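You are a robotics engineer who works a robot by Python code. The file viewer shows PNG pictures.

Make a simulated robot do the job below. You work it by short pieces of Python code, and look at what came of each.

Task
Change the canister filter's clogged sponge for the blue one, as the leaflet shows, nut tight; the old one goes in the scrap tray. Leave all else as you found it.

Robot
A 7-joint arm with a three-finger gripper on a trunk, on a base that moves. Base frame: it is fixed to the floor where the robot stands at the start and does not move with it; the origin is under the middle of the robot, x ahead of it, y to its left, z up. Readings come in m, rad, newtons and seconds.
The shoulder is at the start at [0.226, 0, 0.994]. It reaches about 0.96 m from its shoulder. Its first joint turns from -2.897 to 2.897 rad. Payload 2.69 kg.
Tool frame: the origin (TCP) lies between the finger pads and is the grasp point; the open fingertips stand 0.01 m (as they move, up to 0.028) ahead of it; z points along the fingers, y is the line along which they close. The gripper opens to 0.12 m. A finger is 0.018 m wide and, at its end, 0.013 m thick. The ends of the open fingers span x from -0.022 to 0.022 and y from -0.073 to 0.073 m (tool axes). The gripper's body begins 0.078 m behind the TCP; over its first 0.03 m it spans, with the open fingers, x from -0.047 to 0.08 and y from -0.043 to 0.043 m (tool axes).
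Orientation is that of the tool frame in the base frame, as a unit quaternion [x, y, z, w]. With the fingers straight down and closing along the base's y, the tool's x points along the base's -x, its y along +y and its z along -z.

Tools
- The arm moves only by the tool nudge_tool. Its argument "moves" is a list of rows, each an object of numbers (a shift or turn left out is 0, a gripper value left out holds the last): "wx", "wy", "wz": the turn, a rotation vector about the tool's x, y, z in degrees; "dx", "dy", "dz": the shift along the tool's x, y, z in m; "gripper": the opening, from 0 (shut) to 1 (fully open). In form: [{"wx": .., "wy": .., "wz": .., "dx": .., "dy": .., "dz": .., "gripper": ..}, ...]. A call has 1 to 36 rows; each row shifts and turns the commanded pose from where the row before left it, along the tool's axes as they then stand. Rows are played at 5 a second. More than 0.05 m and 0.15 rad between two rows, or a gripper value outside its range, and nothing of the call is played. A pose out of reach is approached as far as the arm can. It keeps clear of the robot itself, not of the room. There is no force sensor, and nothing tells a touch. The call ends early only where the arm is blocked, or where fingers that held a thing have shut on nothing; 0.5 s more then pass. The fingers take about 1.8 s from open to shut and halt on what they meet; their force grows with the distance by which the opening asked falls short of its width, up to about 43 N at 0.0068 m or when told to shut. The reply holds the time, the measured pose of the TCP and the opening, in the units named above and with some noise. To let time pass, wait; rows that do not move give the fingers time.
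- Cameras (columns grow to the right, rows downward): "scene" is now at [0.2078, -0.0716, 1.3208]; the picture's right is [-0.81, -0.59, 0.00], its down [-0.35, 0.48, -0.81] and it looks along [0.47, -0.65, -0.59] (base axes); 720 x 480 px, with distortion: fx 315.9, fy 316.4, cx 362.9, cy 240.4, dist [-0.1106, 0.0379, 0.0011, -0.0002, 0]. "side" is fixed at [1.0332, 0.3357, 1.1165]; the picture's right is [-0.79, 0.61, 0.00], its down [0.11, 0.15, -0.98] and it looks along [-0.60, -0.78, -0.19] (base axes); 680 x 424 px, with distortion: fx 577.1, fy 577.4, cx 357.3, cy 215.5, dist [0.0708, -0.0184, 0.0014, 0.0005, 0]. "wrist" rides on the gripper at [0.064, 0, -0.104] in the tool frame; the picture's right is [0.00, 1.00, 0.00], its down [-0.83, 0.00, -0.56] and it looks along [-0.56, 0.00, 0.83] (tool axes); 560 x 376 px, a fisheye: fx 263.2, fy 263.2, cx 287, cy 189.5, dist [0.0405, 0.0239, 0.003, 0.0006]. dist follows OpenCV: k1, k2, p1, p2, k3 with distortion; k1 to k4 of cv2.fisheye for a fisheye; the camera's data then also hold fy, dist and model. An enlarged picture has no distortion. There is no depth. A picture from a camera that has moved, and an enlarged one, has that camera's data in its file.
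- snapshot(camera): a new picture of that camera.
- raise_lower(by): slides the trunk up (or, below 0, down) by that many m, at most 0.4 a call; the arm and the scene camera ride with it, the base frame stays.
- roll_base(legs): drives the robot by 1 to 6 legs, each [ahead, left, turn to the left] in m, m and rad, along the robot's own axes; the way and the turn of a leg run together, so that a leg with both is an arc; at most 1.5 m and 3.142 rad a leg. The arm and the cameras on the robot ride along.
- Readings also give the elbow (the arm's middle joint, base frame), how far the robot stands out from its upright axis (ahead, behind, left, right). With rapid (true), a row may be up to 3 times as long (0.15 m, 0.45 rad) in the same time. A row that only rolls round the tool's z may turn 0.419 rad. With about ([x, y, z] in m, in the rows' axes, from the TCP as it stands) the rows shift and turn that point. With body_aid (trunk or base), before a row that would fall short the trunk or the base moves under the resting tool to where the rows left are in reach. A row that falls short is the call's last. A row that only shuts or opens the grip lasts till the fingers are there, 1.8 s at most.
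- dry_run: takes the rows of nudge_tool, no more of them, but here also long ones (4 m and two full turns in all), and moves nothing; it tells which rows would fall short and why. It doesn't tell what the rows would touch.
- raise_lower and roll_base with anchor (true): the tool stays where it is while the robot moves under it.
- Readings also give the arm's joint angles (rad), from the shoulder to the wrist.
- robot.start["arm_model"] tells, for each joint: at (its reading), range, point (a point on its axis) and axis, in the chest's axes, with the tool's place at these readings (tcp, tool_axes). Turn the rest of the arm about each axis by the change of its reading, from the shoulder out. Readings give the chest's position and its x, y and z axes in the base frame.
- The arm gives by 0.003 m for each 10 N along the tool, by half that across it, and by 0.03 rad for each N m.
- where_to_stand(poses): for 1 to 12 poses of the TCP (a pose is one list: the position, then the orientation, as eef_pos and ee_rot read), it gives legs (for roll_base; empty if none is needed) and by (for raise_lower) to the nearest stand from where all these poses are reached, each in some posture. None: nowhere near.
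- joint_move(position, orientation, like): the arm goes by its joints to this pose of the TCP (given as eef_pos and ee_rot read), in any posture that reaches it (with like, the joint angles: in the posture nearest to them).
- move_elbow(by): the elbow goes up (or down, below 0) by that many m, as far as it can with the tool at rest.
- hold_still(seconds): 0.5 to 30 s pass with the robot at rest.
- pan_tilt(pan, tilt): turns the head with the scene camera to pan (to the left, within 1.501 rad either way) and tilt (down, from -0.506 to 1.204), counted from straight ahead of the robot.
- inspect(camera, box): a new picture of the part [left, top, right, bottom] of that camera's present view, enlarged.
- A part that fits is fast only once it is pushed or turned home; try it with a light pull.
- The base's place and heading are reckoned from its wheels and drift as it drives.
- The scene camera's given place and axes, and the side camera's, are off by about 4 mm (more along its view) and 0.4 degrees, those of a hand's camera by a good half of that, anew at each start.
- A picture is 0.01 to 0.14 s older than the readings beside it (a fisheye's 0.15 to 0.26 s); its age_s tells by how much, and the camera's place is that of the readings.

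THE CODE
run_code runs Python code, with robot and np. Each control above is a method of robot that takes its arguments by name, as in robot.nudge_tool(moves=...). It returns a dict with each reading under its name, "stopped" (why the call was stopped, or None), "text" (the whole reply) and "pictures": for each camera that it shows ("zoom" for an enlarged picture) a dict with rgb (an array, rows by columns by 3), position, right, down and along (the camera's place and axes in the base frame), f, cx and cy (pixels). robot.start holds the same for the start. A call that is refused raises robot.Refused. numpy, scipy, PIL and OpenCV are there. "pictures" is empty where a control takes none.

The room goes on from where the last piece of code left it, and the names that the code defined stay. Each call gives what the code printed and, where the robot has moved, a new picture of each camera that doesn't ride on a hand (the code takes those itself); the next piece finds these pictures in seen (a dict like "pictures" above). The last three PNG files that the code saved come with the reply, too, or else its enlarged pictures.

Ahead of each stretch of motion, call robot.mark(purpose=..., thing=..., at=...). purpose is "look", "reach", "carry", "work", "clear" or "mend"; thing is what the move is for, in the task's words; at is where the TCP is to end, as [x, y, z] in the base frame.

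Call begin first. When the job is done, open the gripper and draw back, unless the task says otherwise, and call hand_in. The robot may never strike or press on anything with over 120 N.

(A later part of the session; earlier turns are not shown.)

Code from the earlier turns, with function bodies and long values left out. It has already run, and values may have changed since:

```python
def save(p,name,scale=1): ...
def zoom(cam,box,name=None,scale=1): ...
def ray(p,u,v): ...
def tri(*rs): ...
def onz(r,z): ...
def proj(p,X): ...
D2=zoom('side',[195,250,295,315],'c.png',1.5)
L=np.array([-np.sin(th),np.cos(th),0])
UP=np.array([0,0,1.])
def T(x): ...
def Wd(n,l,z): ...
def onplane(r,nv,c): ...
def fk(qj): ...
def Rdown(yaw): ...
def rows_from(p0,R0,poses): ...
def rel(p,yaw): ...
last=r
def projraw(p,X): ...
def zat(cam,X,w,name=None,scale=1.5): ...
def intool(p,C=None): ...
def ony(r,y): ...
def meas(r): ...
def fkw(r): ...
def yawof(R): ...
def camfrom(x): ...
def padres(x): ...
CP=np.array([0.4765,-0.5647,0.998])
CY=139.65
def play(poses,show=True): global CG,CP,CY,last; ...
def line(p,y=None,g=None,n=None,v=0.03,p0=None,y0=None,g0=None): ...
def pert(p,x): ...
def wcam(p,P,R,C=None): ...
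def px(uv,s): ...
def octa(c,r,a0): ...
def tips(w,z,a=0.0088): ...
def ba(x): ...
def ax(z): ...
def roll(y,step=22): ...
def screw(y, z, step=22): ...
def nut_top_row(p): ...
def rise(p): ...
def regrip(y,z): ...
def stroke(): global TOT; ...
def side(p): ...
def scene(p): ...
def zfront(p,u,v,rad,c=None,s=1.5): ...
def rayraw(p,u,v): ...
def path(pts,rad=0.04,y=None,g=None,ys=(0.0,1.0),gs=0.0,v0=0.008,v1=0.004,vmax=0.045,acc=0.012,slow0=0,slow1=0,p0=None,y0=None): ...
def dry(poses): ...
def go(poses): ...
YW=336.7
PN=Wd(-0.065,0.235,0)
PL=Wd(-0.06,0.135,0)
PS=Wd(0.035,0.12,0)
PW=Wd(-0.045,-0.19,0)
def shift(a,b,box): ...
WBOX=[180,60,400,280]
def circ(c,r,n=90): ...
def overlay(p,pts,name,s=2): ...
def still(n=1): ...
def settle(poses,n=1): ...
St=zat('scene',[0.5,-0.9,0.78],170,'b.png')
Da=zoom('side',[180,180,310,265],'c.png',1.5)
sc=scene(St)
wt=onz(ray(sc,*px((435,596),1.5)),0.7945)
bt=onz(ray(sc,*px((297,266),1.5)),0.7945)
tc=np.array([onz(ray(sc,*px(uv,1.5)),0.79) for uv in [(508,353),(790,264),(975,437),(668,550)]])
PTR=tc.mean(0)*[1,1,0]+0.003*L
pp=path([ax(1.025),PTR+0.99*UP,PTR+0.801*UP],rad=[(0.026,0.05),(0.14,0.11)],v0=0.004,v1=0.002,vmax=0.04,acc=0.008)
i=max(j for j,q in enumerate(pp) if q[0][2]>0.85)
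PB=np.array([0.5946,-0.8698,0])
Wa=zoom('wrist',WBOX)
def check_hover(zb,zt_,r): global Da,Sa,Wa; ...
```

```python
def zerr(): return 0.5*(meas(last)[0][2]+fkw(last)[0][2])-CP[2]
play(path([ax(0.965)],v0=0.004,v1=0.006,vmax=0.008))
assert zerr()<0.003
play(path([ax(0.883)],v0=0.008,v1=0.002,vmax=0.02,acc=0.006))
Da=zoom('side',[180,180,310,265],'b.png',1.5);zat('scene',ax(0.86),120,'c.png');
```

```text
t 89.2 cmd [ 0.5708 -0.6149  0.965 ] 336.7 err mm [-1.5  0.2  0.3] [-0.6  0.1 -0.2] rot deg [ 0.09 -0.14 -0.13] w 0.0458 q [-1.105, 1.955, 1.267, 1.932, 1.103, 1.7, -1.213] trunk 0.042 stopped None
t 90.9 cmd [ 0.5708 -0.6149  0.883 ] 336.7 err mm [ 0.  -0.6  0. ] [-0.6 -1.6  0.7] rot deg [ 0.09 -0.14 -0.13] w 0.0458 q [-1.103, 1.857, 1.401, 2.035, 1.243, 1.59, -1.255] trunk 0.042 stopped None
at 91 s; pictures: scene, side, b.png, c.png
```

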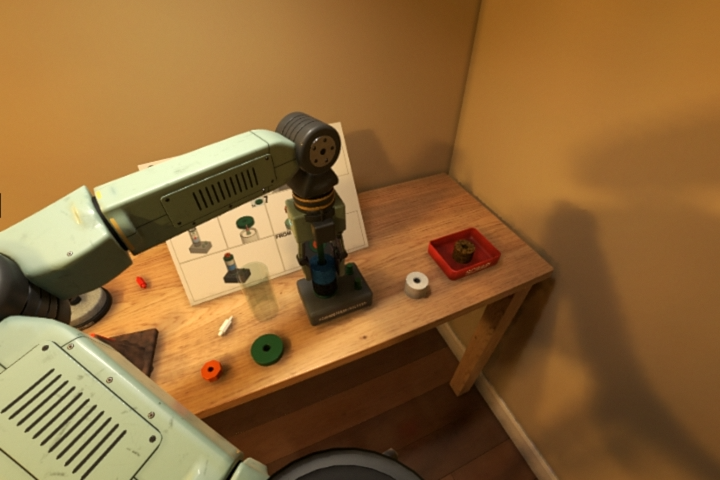

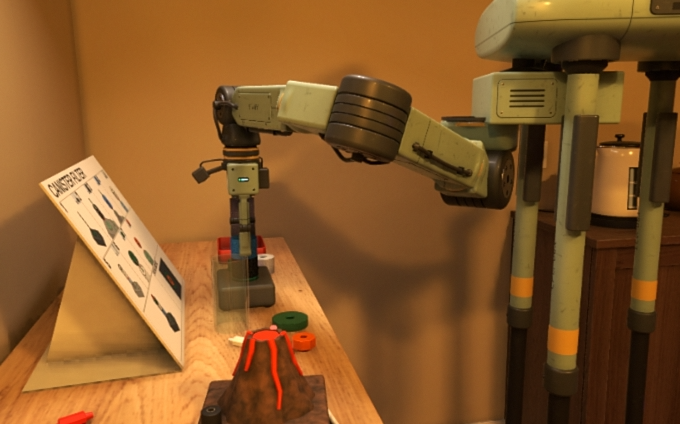

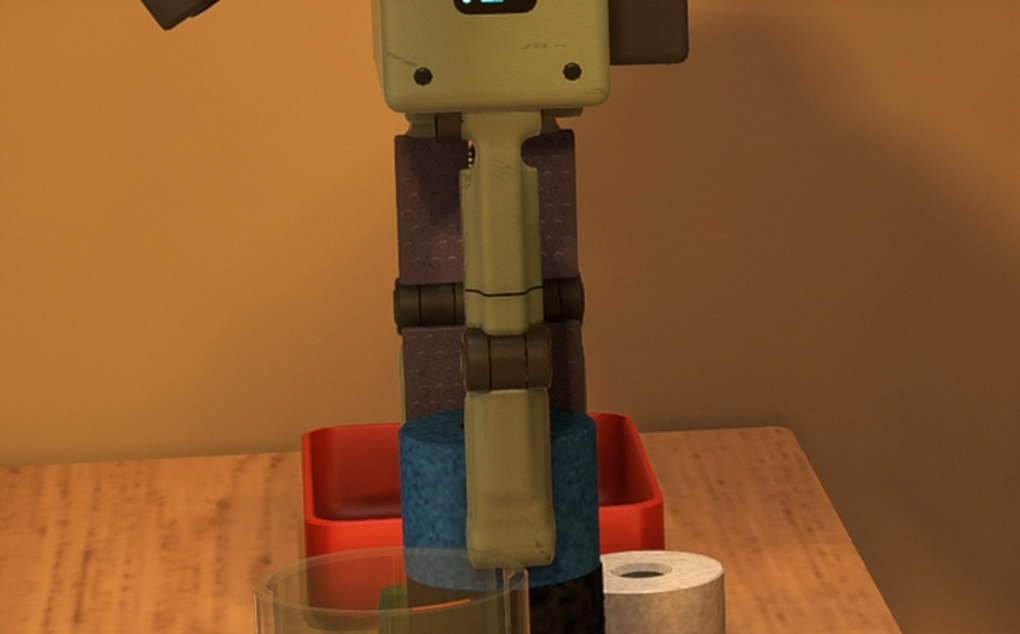

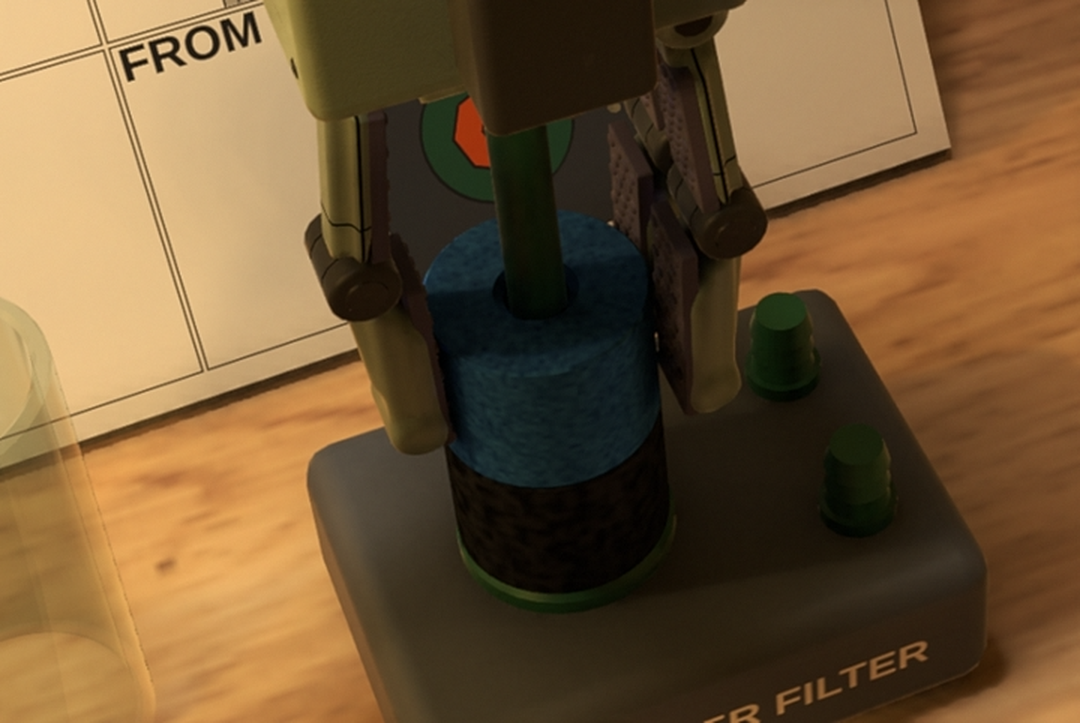

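```python
robot.mark(purpose='clear',thing='blue sponge',at=ax(0.99).tolist())
play([(CP,CY,0.066)])
robot.mark(purpose='reach',thing='white ring',at=(PW+0.793*UP).tolist())
go(path([ax(1.015),PW+1.0*UP,PW+0.793*UP],rad=[(0.035,0.045),(0.08,0.11)],v0=0.01,v1=0.004)+[(PW+0.793*UP,CY,0.0425)])
print(last['elbow'])
assert 0.044<last['gripper_width']<0.050
AX0=np.array([0.5706,-0.6150,0])
robot.mark(purpose='carry',thing='white ring',at=ax(0.916).tolist())
go(settle(path([PW+1.01*UP,ax(1.025),ax(0.993)],rad=[(0.12,0.09),(0.05,0.027)],v0=0.008,v1=0.004)))
check_hover(0.960,0.996,0.0237)
```

```text
t 91.7 cmd [ 0.5708 -0.6149  0.883 ] 336.7 err mm [ 0.  -0.6 -0.1] [-0.8 -1.6  0.1] rot deg [ 0.09 -0.14 -0.13] w 0.0658 q [-1.103, 1.855, 1.401, 2.035, 1.243, 1.59, -1.255] trunk 0.042 stopped None
16 rows: every row is in reach
t 96.1 cmd [ 0.4525 -0.7657  0.793 ] 336.7 err mm [ 0.8 -0.2 -0.3] [-0.4 -1.4  1.3] rot deg [ 0.09 -0.14 -0.13] w 0.0464 q [-0.588, 1.754, 1.607, 1.946, 1.414, 1.471, -1.644] trunk 0.042 stopped None
[0.5848, -0.4352, 1.0591]
14 rows: every row is in reach
t 99.3 cmd [ 0.5706 -0.615   0.993 ] 336.7 err mm [-1.9 -0.2 -0.3] [-0.7  0.   0.5] rot deg [ 0.09 -0.14 -0.13] w 0.0464 q [-1.068, 1.922, 1.185, 1.881, 1.108, 1.805, -1.234] trunk 0.042 stopped None
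at 99 s; pictures: scene, side, a.png, b.png, c.png
```

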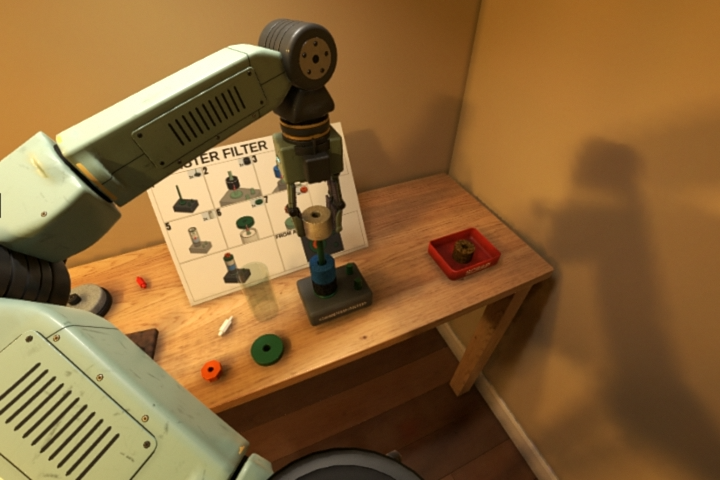

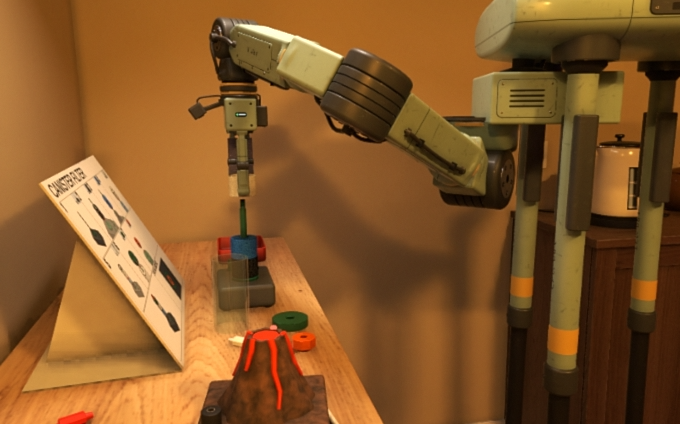

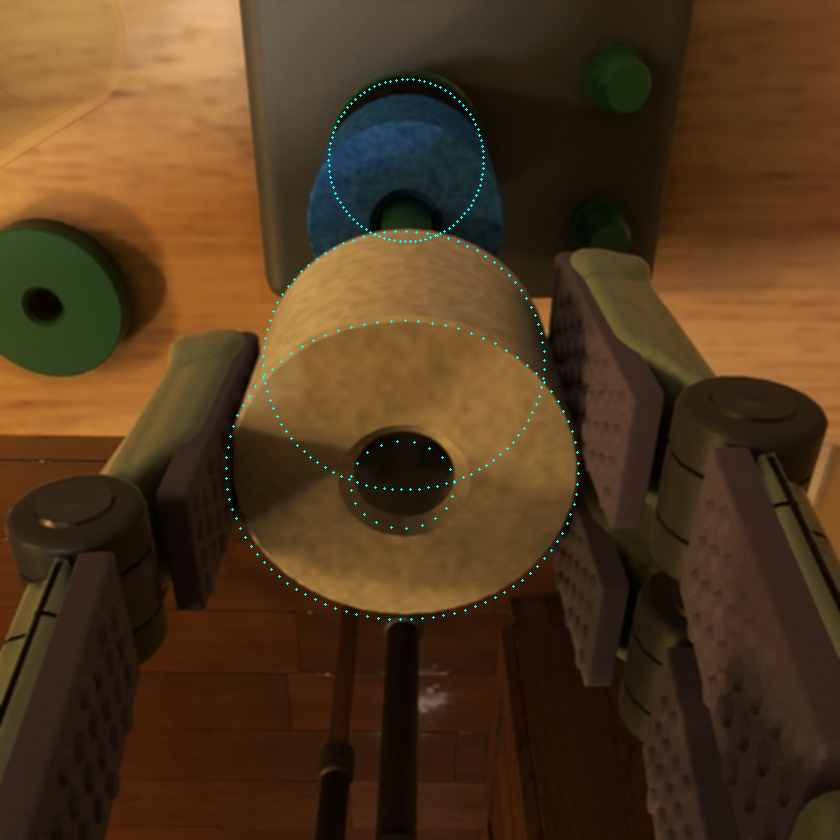

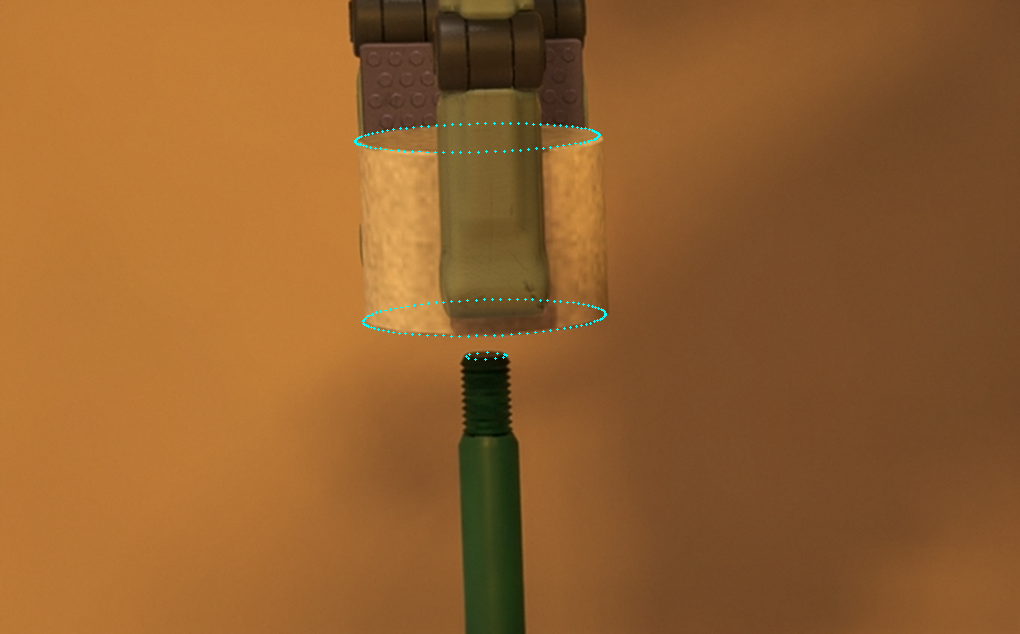

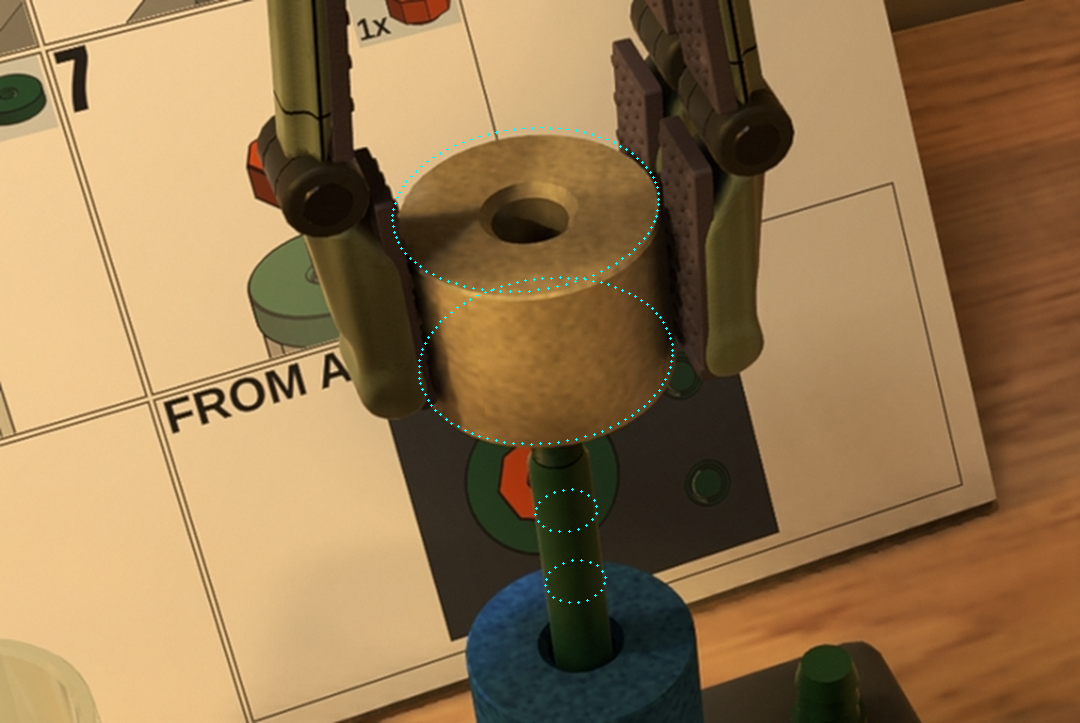

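```python
AX0=np.array([0.5709,-0.6147,0])
play(path([ax(0.989),ax(0.962)],rad=0.001,v0=0.004,v1=0.006,vmax=0.008))
assert zerr()<0.003
play(path([ax(0.9155)],v0=0.008,v1=0.002,vmax=0.02,acc=0.006))
assert zerr()<0.003
robot.mark(purpose='clear',thing='white ring',at=ax(0.99).tolist())
play([(CP,CY,0.076)])
robot.mark(purpose='reach',thing='clear sleeve',at=(PS+0.861*UP).tolist())
go(path([ax(1.015),PS+1.015*UP,PS+0.861*UP],rad=[(0.035,0.04),(0.06,0.07)],v0=0.01,v1=0.004)+[(PS+0.861*UP,CY,0.052)])
assert 0.055<last['gripper_width']<0.060
SST=zat('scene',ax(0.88),160)
robot.mark(purpose='carry',thing='clear sleeve',at=ax(0.906).tolist())
go(settle(path([PS+1.088*UP,ax(1.088),ax(1.028)],rad=[(0.07,0.05),(0.03,0.022)],v0=0.006,v1=0.004,vmax=0.035,acc=0.008)))
check_hover(0.9265,1.045,0.029)
```

```text
t 100.6 cmd [ 0.5709 -0.6147  0.962 ] 336.7 err mm [-1.1  0.  -0.4] [-0.7  0.7 -0.3] rot deg [ 0.09 -0.14 -0.13] w 0.0464 q [-1.08, 1.885, 1.232, 1.936, 1.152, 1.759, -1.244] trunk 0.042 stopped None
t 101.8 cmd [ 0.5709 -0.6147  0.9155] 336.7 err mm [ 0.4  0.7 -0.4] [-0.4  0.9  0.4] rot deg [ 0.2  -0.16 -0.13] w 0.0464 q [-1.089, 1.833, 1.309, 1.998, 1.222, 1.695, -1.262] trunk 0.042 stopped None
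t 102.7 cmd [ 0.5709 -0.6147  0.9155] 336.7 err mm [-0.2  0.6 -1. ] [-0.4  1.1 -0.4] rot deg [ 0.09 -0.14 -0.13] w 0.0755 q [-1.091, 1.831, 1.309, 2.0, 1.223, 1.693, -1.262] trunk 0.042 stopped None
12 rows: every row is in reach
t 106.5 cmd [ 0.6486 -0.5126  0.861 ] 336.7 err mm [-0.7  0.8  0. ] [-0.9 -0.9  0.5] rot deg [ 0.09 -0.14 -0.13] w 0.0573 q [-1.354, 1.731, 1.401, 1.997, 1.354, 1.658, -0.962] trunk 0.042 stopped None
16 rows: every row is in reach
t 110.1 cmd [ 0.5709 -0.6147  1.028 ] 336.7 err mm [-0.5  1.3  0. ] [-0.4  0.4  0.7] rot deg [ 0.09 -0.14 -0.13] w 0.0573 q [-1.1, 2.049, 1.194, 1.817, 1.005, 1.778, -1.168] trunk 0.042 stopped None
at 110 s; pictures: scene, side, a.png, b.png, c.png
```

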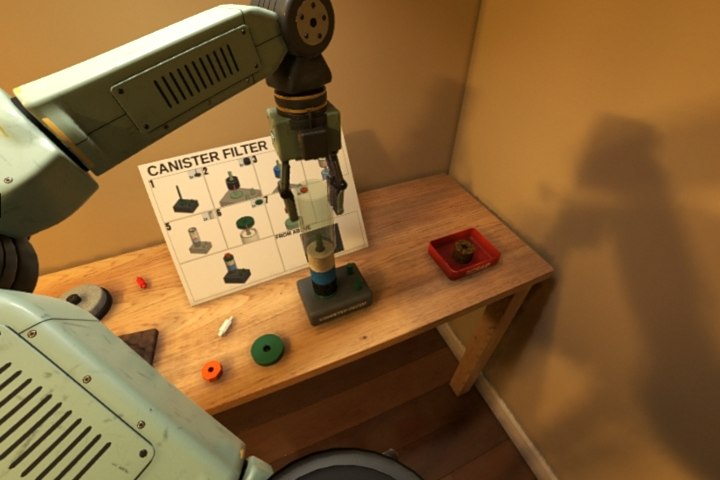

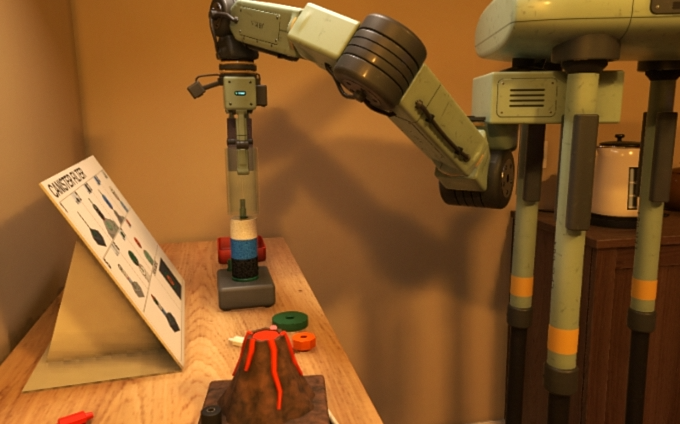

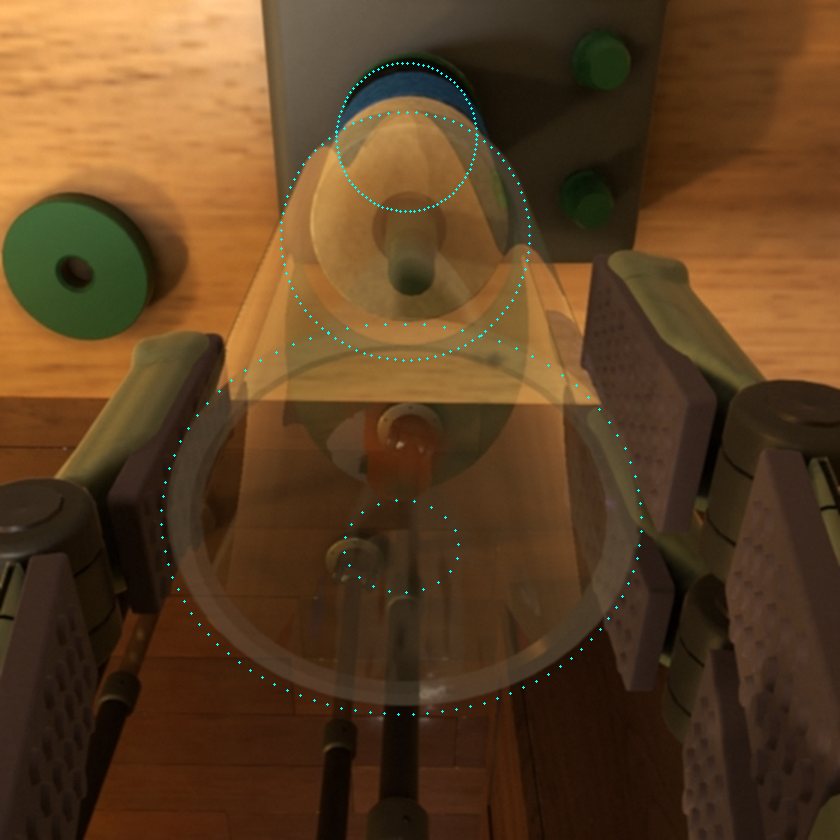

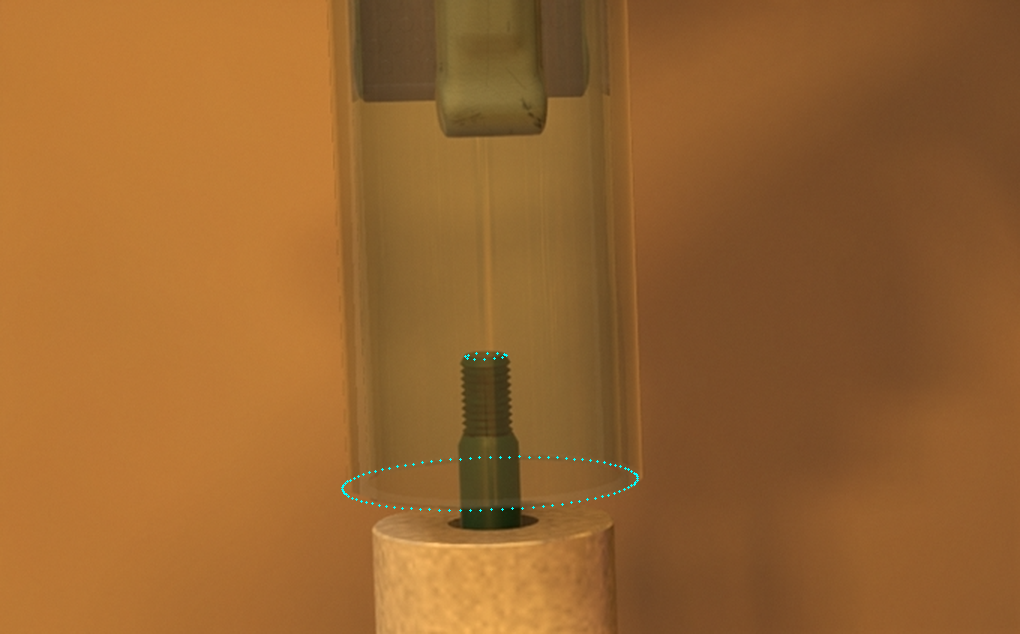

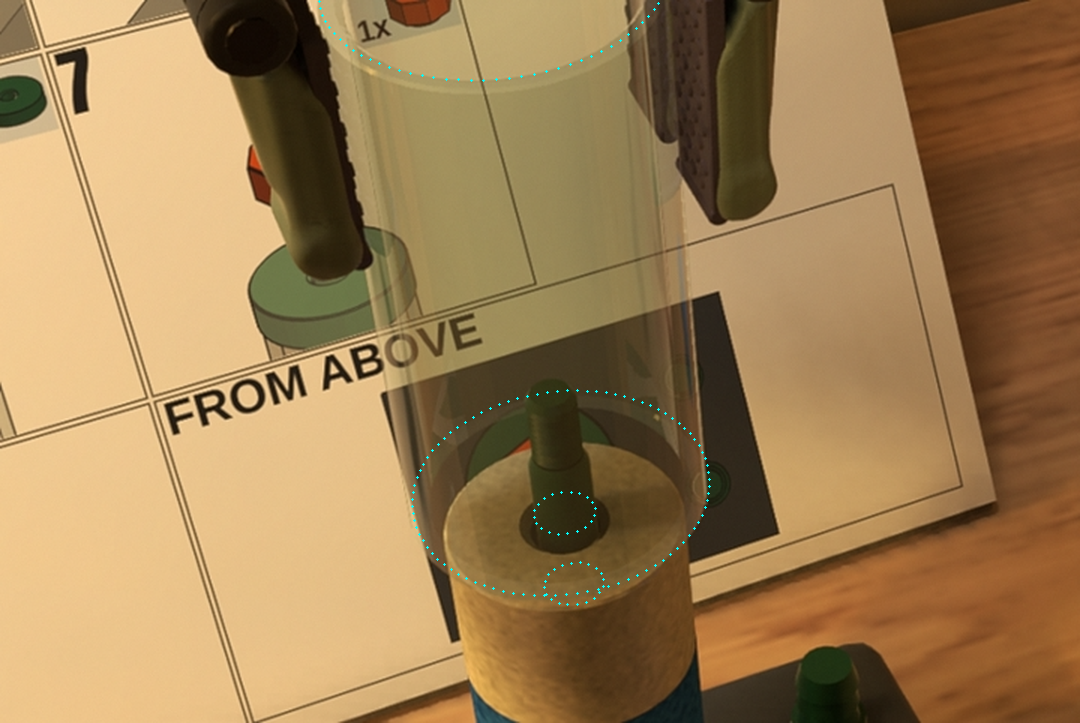

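```python
AX0=np.array([0.5711,-0.6152,0])
play(path([ax(1.024),ax(1.008)],rad=0.001,v0=0.004,v1=0.004,vmax=0.005))
assert zerr()<0.0025
play(path([ax(0.905)],v0=0.008,v1=0.003,vmax=0.014,acc=0.005,slow1=0.006))
Da=zoom('side',[195,250,295,315],'a.png',1.5);print(shift(D2,Da,(150,230,550,400)))
zoom('side',[160,180,330,320],'b.png',1.5);zat('scene',ax(0.83),120,'c.png');
```

```text
t 111.5 cmd [ 0.5711 -0.6152  1.008 ] 336.7 err mm [ 0.3 -0.4  0.6] [-0.2 -1.   0.3] rot deg [ 0.09 -0.14 -0.13] w 0.0573 q [-1.1, 2.026, 1.223, 1.852, 1.03, 1.745, -1.18] trunk 0.042 stopped None
t 114.0 cmd [ 0.5711 -0.6152  0.905 ] 336.7 err mm [-0.8  0.7  1.3] [-0.5 -0.4  1.5] rot deg [ 0.09 -0.14 -0.13] w 0.0573 q [-1.11, 1.904, 1.377, 2.011, 1.189, 1.597, -1.236] trunk 0.042 stopped None
[1.1858354  0.48168108]
at 114 s; pictures: scene, side, a.png, b.png, c.png
```

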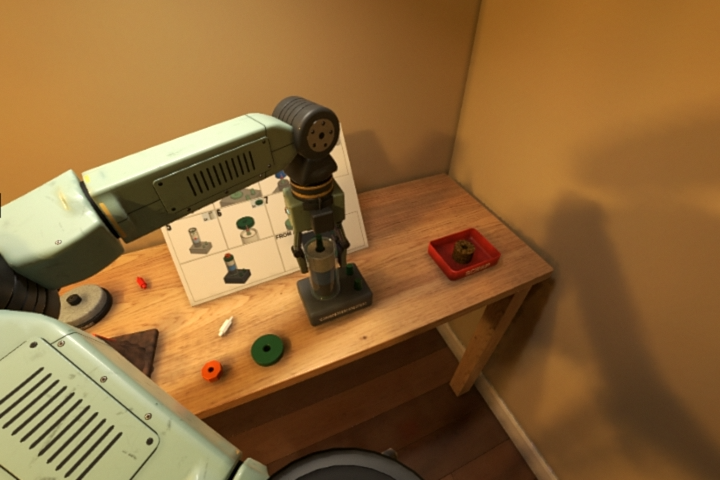

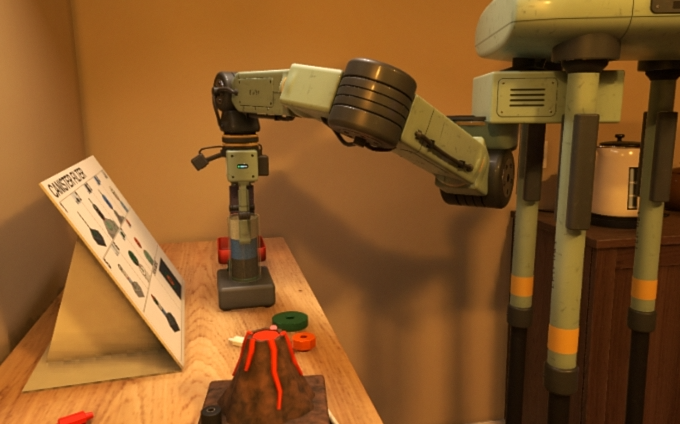

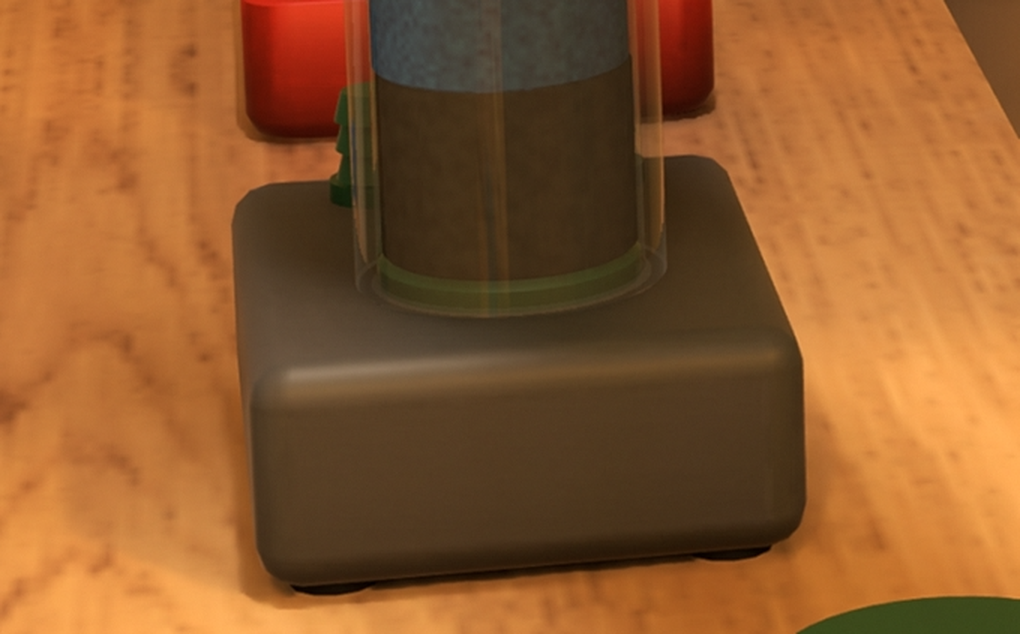

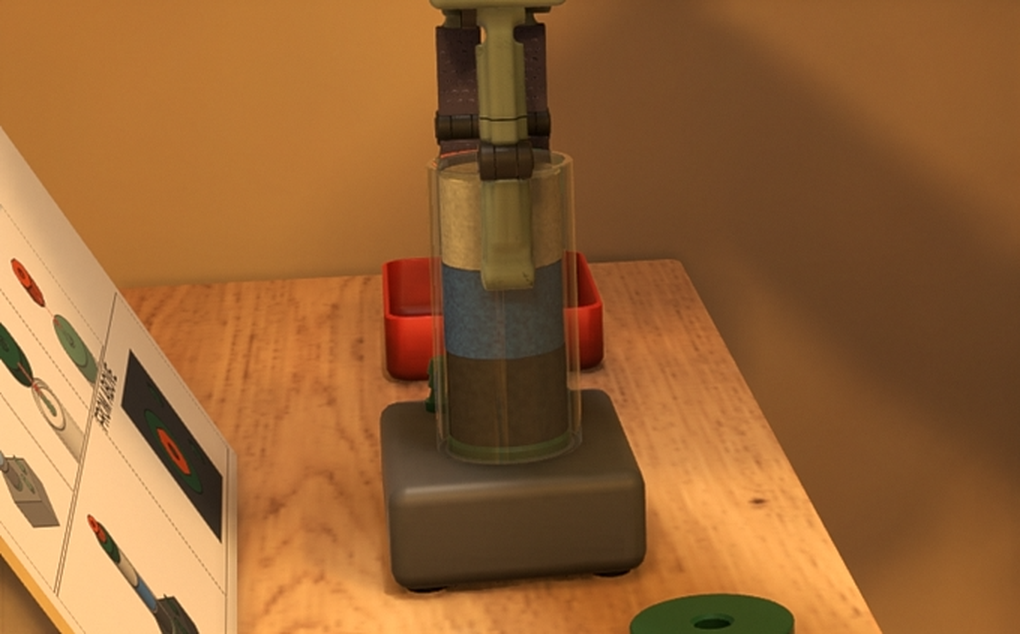

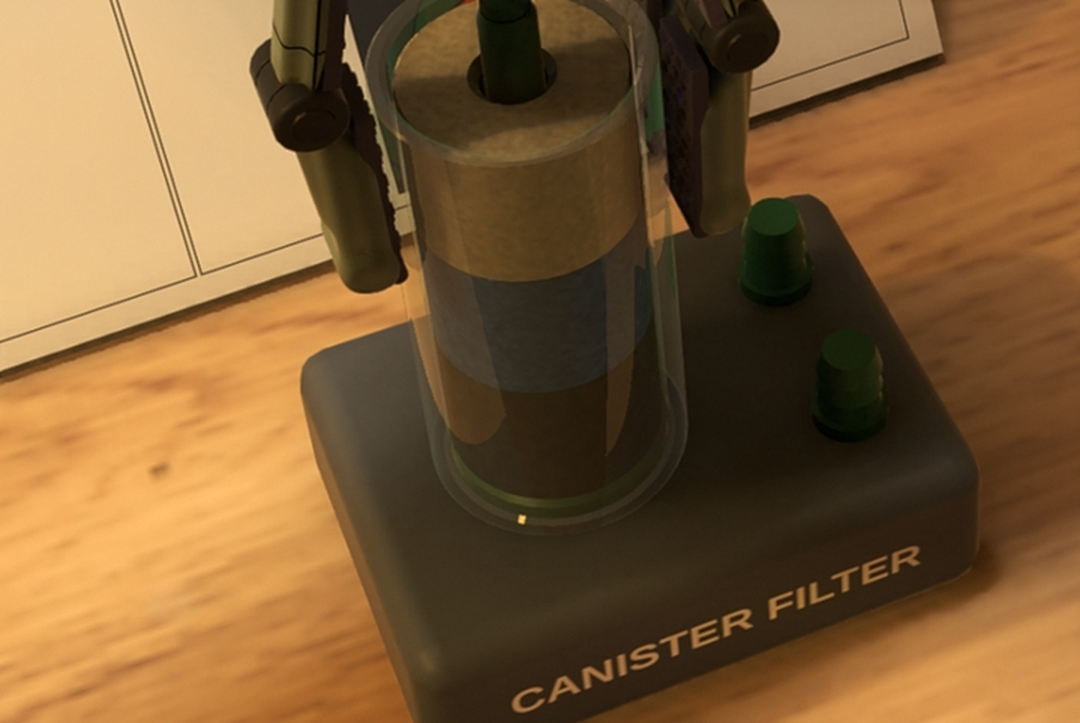

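```python
robot.mark(purpose='clear',thing='clear sleeve',at=ax(0.99).tolist())
play([(CP,CY,0.08)])
robot.mark(purpose='reach',thing='lid',at=(PL+0.7878*UP).tolist())
go(path([ax(1.015),PL+1.01*UP,PL+0.7878*UP],rad=[(0.035,0.04),(0.06,0.08)],v0=0.01,v1=0.004)+[(PL+0.7878*UP,CY,0.0555)])
assert 0.057<last['gripper_width']<0.063
AX0=np.array([0.5708,-0.6150,0])
robot.mark(purpose='carry',thing='lid',at=ax(0.951).tolist())
go(settle(path([PL+1.015*UP,ax(1.018),ax(0.987)],rad=[(0.09,0.07),(0.045,0.026)],v0=0.008,v1=0.004)))
check_hover(0.9595,0.973,0.0302)
```

```text
t 115.0 cmd [ 0.5711 -0.6152  0.905 ] 336.7 err mm [0.3 0.7 0.1] [-0.4 -0.6  0.4] rot deg [ 0.09 -0.14 -0.13] w 0.0805 q [-1.11, 1.904, 1.379, 2.012, 1.19, 1.595, -1.236] trunk 0.042 stopped None
15 rows: every row is in reach
t 119.3 cmd [ 0.5673 -0.4613  0.7878] 336.7 err mm [-0.7  0.6 -0.1] [0.1 0.9 1.2] rot deg [ 0.09 -0.14 -0.13] w 0.0595 q [-1.571, 1.702, 1.532, 2.342, 1.45, 1.508, -1.066] trunk 0.042 stopped None
13 rows: every row is in reach
t 122.1 cmd [ 0.5708 -0.615   0.987 ] 336.7 err mm [ 1.4 -0.9  0.2] [ 0.  -0.1 -1.3] rot deg [ 0.    0.   -0.02] w 0.0595 q [-1.103, 1.993, 1.246, 1.89, 1.063, 1.719, -1.194] trunk 0.042 stopped None
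at 122 s; pictures: scene, side, a.png, b.png, c.png
```

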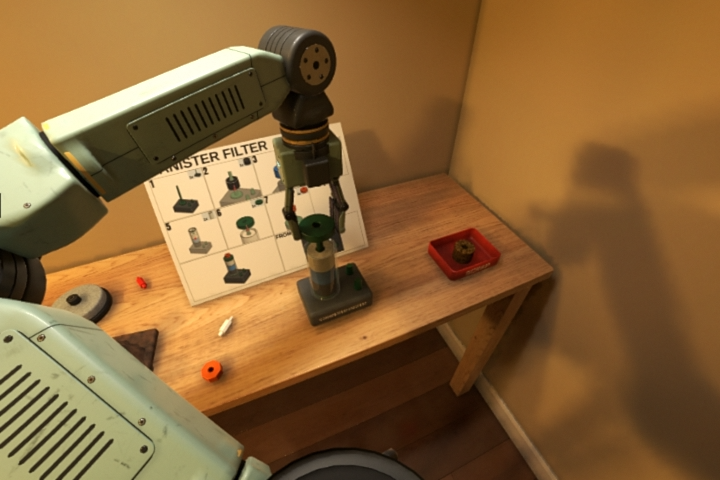

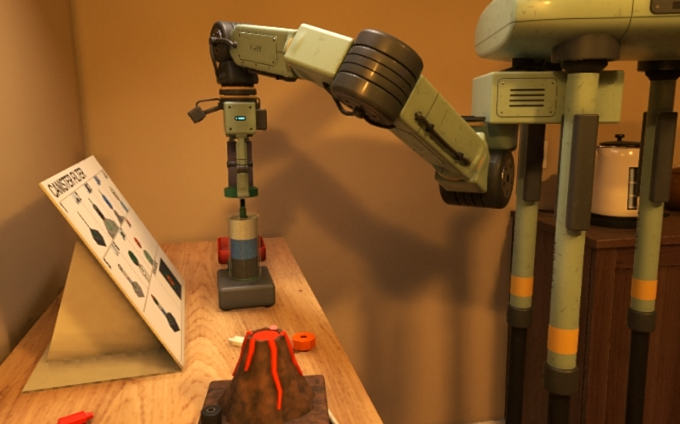

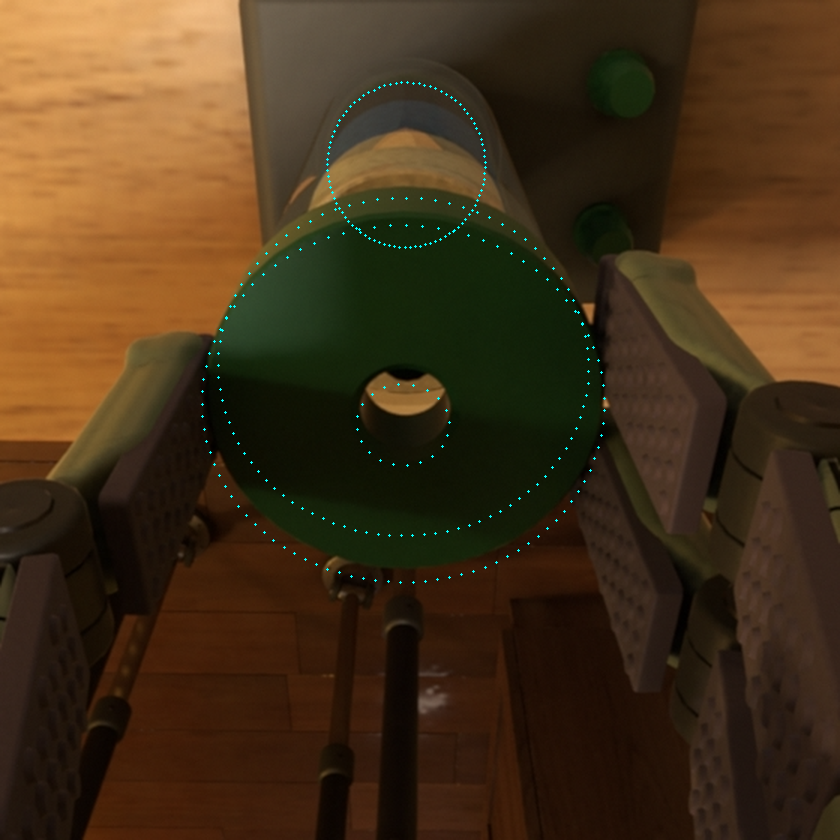

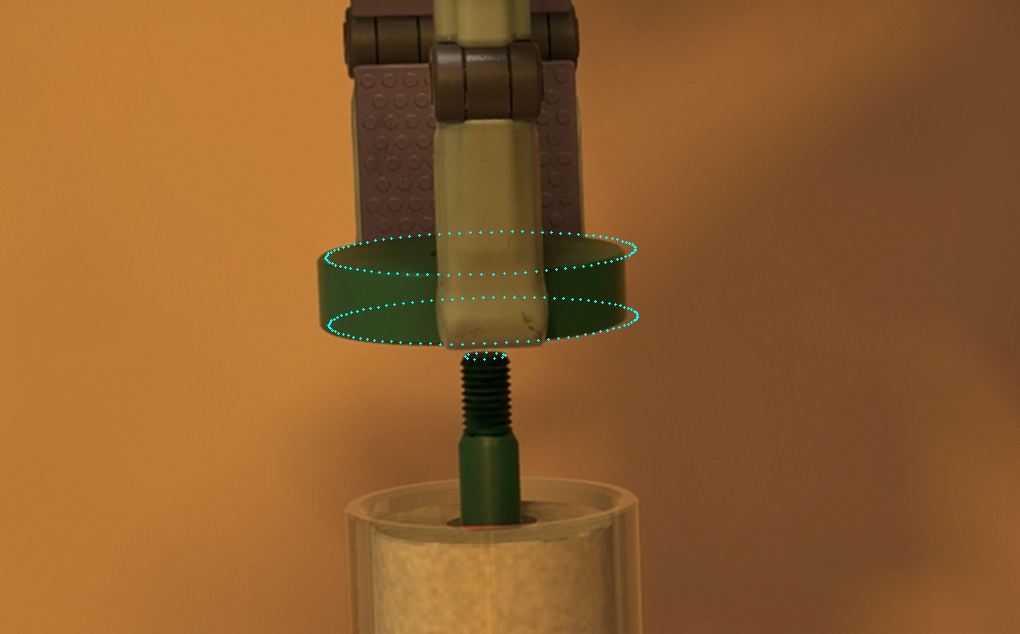

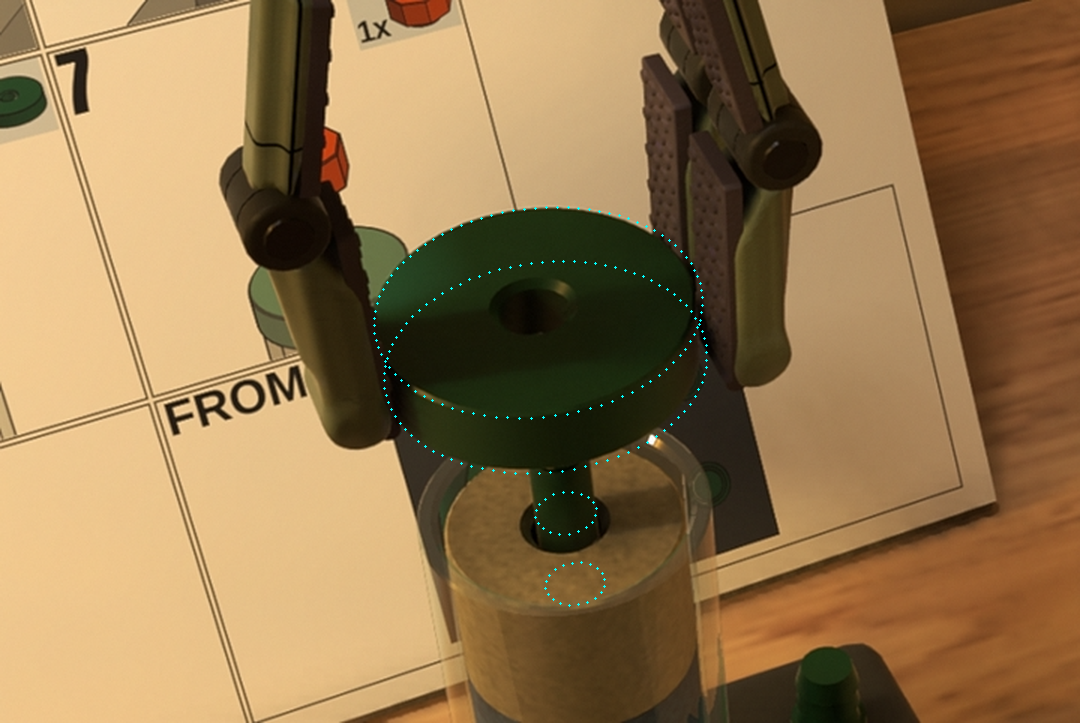

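```python
d=np.array([-0.0018,0.0007,0])
play(path([ax(0.984)+d,ax(0.9508)+d],rad=0.001,v0=0.003,v1=0.002,vmax=0.006))
Da=zoom('side',[190,160,300,230],'b.png',1.5);zat('scene',ax(0.95),120,'c.png');
Sn=zat('scene',PN+0.77*UP,120)
overlay(scene(Sn),[octa(PN+0.7795*UP,0.018,YW+22.5)],'a.png',1.5)
```

```text
t 124.0 cmd [ 0.569  -0.6143  0.9508] 336.7 err mm [-0.5  0.2  1.4] [-0.5  0.4 -1.2] rot deg [ 0.09 -0.14 -0.13] w 0.0595 q [-1.112, 1.957, 1.299, 1.957, 1.112, 1.662, -1.215] trunk 0.042 stopped None
at 124 s; pictures: scene, side, b.png, c.png, a.png
```

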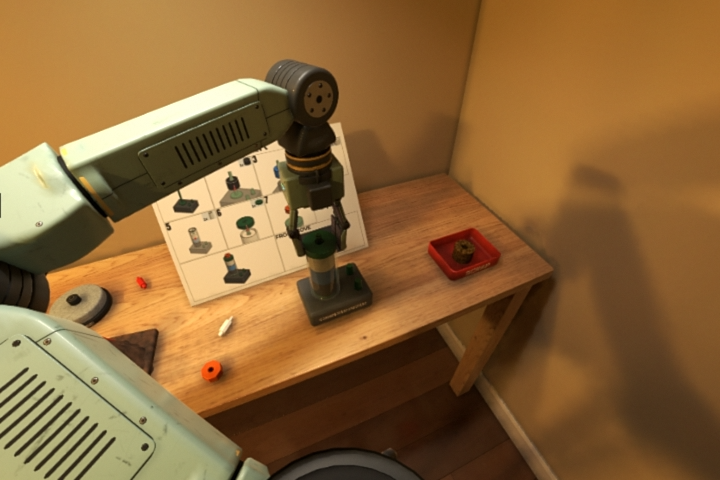

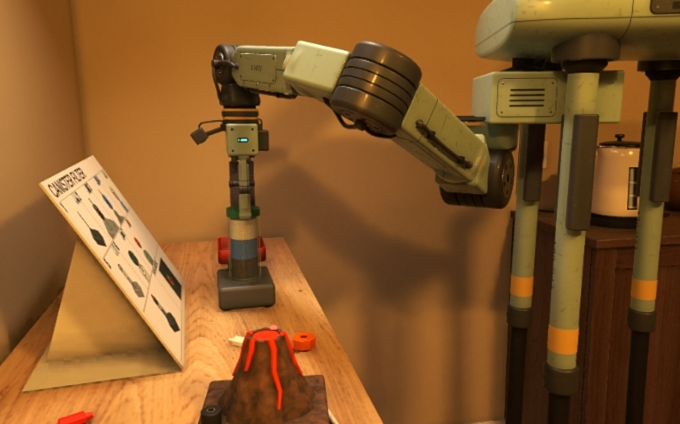

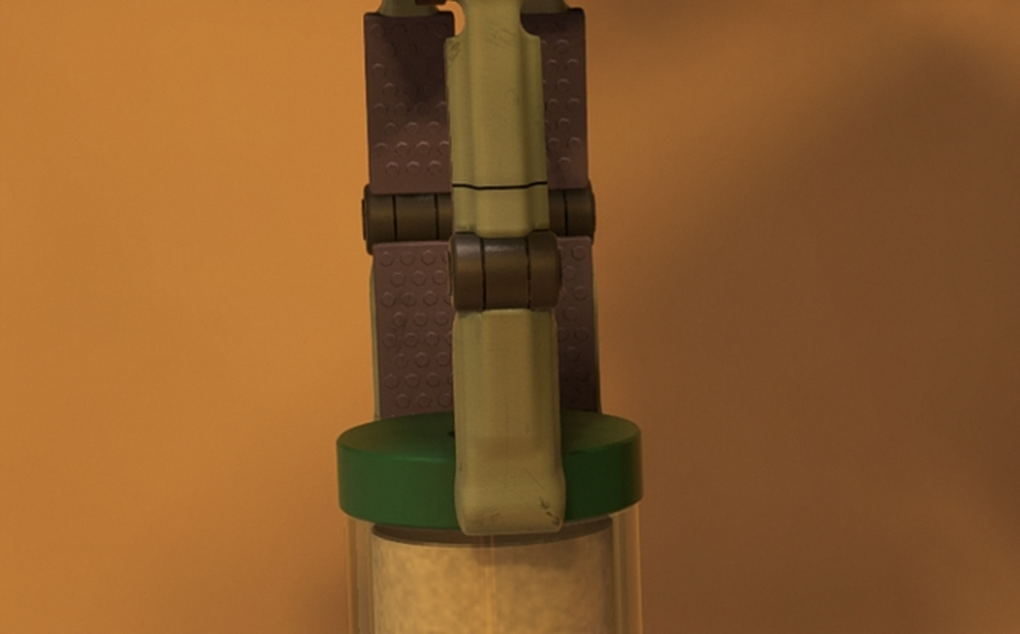

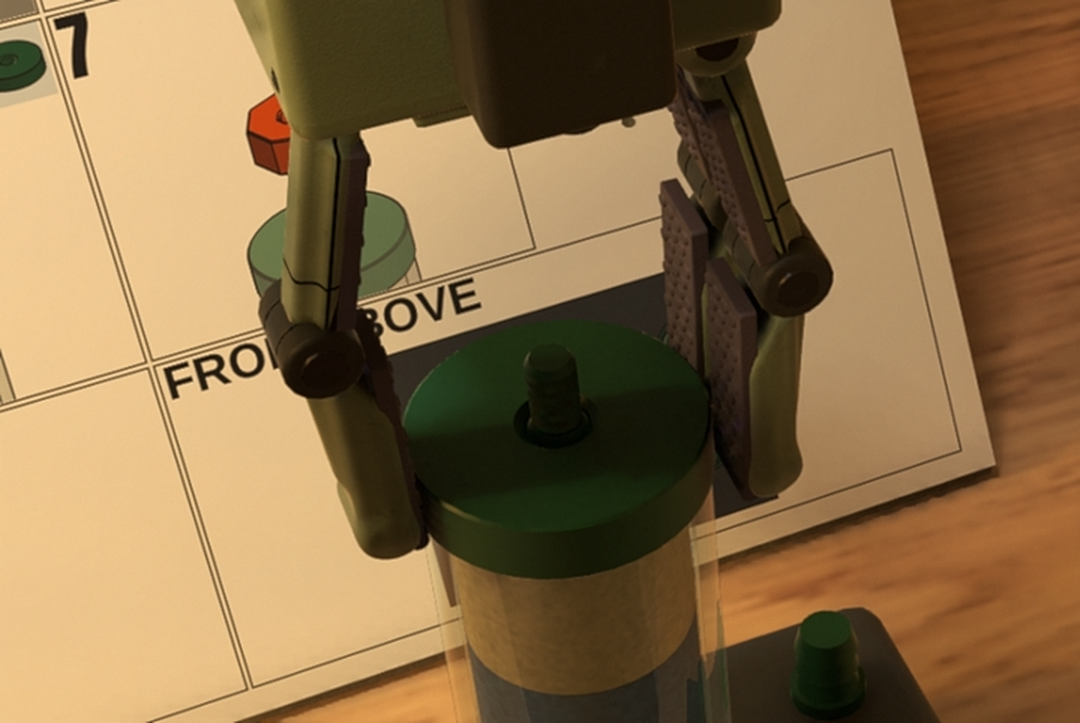

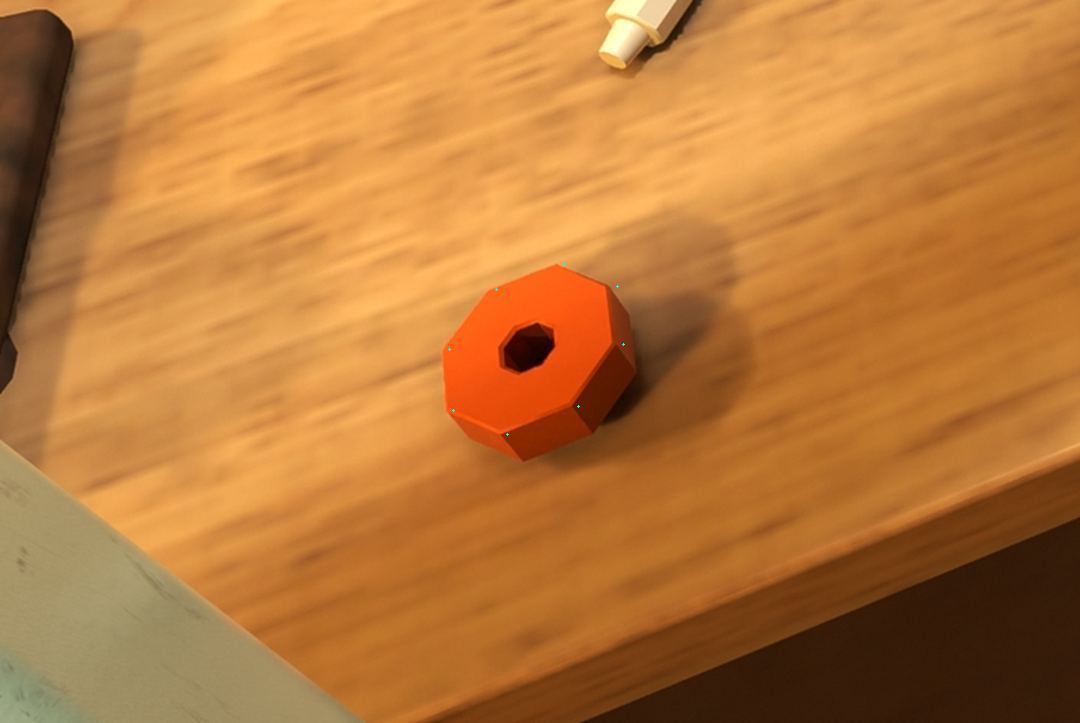

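```python
robot.mark(purpose='clear',thing='lid',at=ax(1.0).tolist())
play([(CP,CY,0.078)])
robot.mark(purpose='reach',thing='nut',at=(PN+0.7912*UP).tolist())
go(settle(path([CP*[1,1,0]+1.02*UP,PN+1.0*UP,PN+0.7912*UP],rad=[(0.035,0.05),(0.12,0.14)],g=0.054,gs=0.25,v0=0.01,v1=0.004)))
Wa=zoom('wrist',[205,85,375,255]);overlay(wcam(Wa,CP,Rdown(CY)),[octa(PN+0.7795*UP,0.018,YW+22.5)],'a.png',2)
DR1=zoom('side',[190,160,300,230],'b.png',1.5)
SR1=zat('scene',ax(0.96),120,'c.png')
```

```text
t 124.8 cmd [ 0.569  -0.6143  0.9508] 336.7 err mm [-0.5  0.2  1.4] [-0.5  0.4 -1.2] rot deg [ 0.09 -0.14 -0.13] w 0.0784 q [-1.112, 1.957, 1.299, 1.957, 1.112, 1.662, -1.215] trunk 0.042 stopped None
15 rows: every row is in reach
t 128.1 cmd [ 0.6023 -0.3675  0.7912] 336.7 err mm [ 1.1 -1.1  1.2] [-0.1  0.5 -0.8] rot deg [ 0.    0.   -0.13] w 0.0543 q [-1.819, 1.658, 1.513, 2.281, 1.468, 1.557, -0.761] trunk 0.042 stopped None
at 128 s; pictures: scene, side, a.png, b.png, c.png
```

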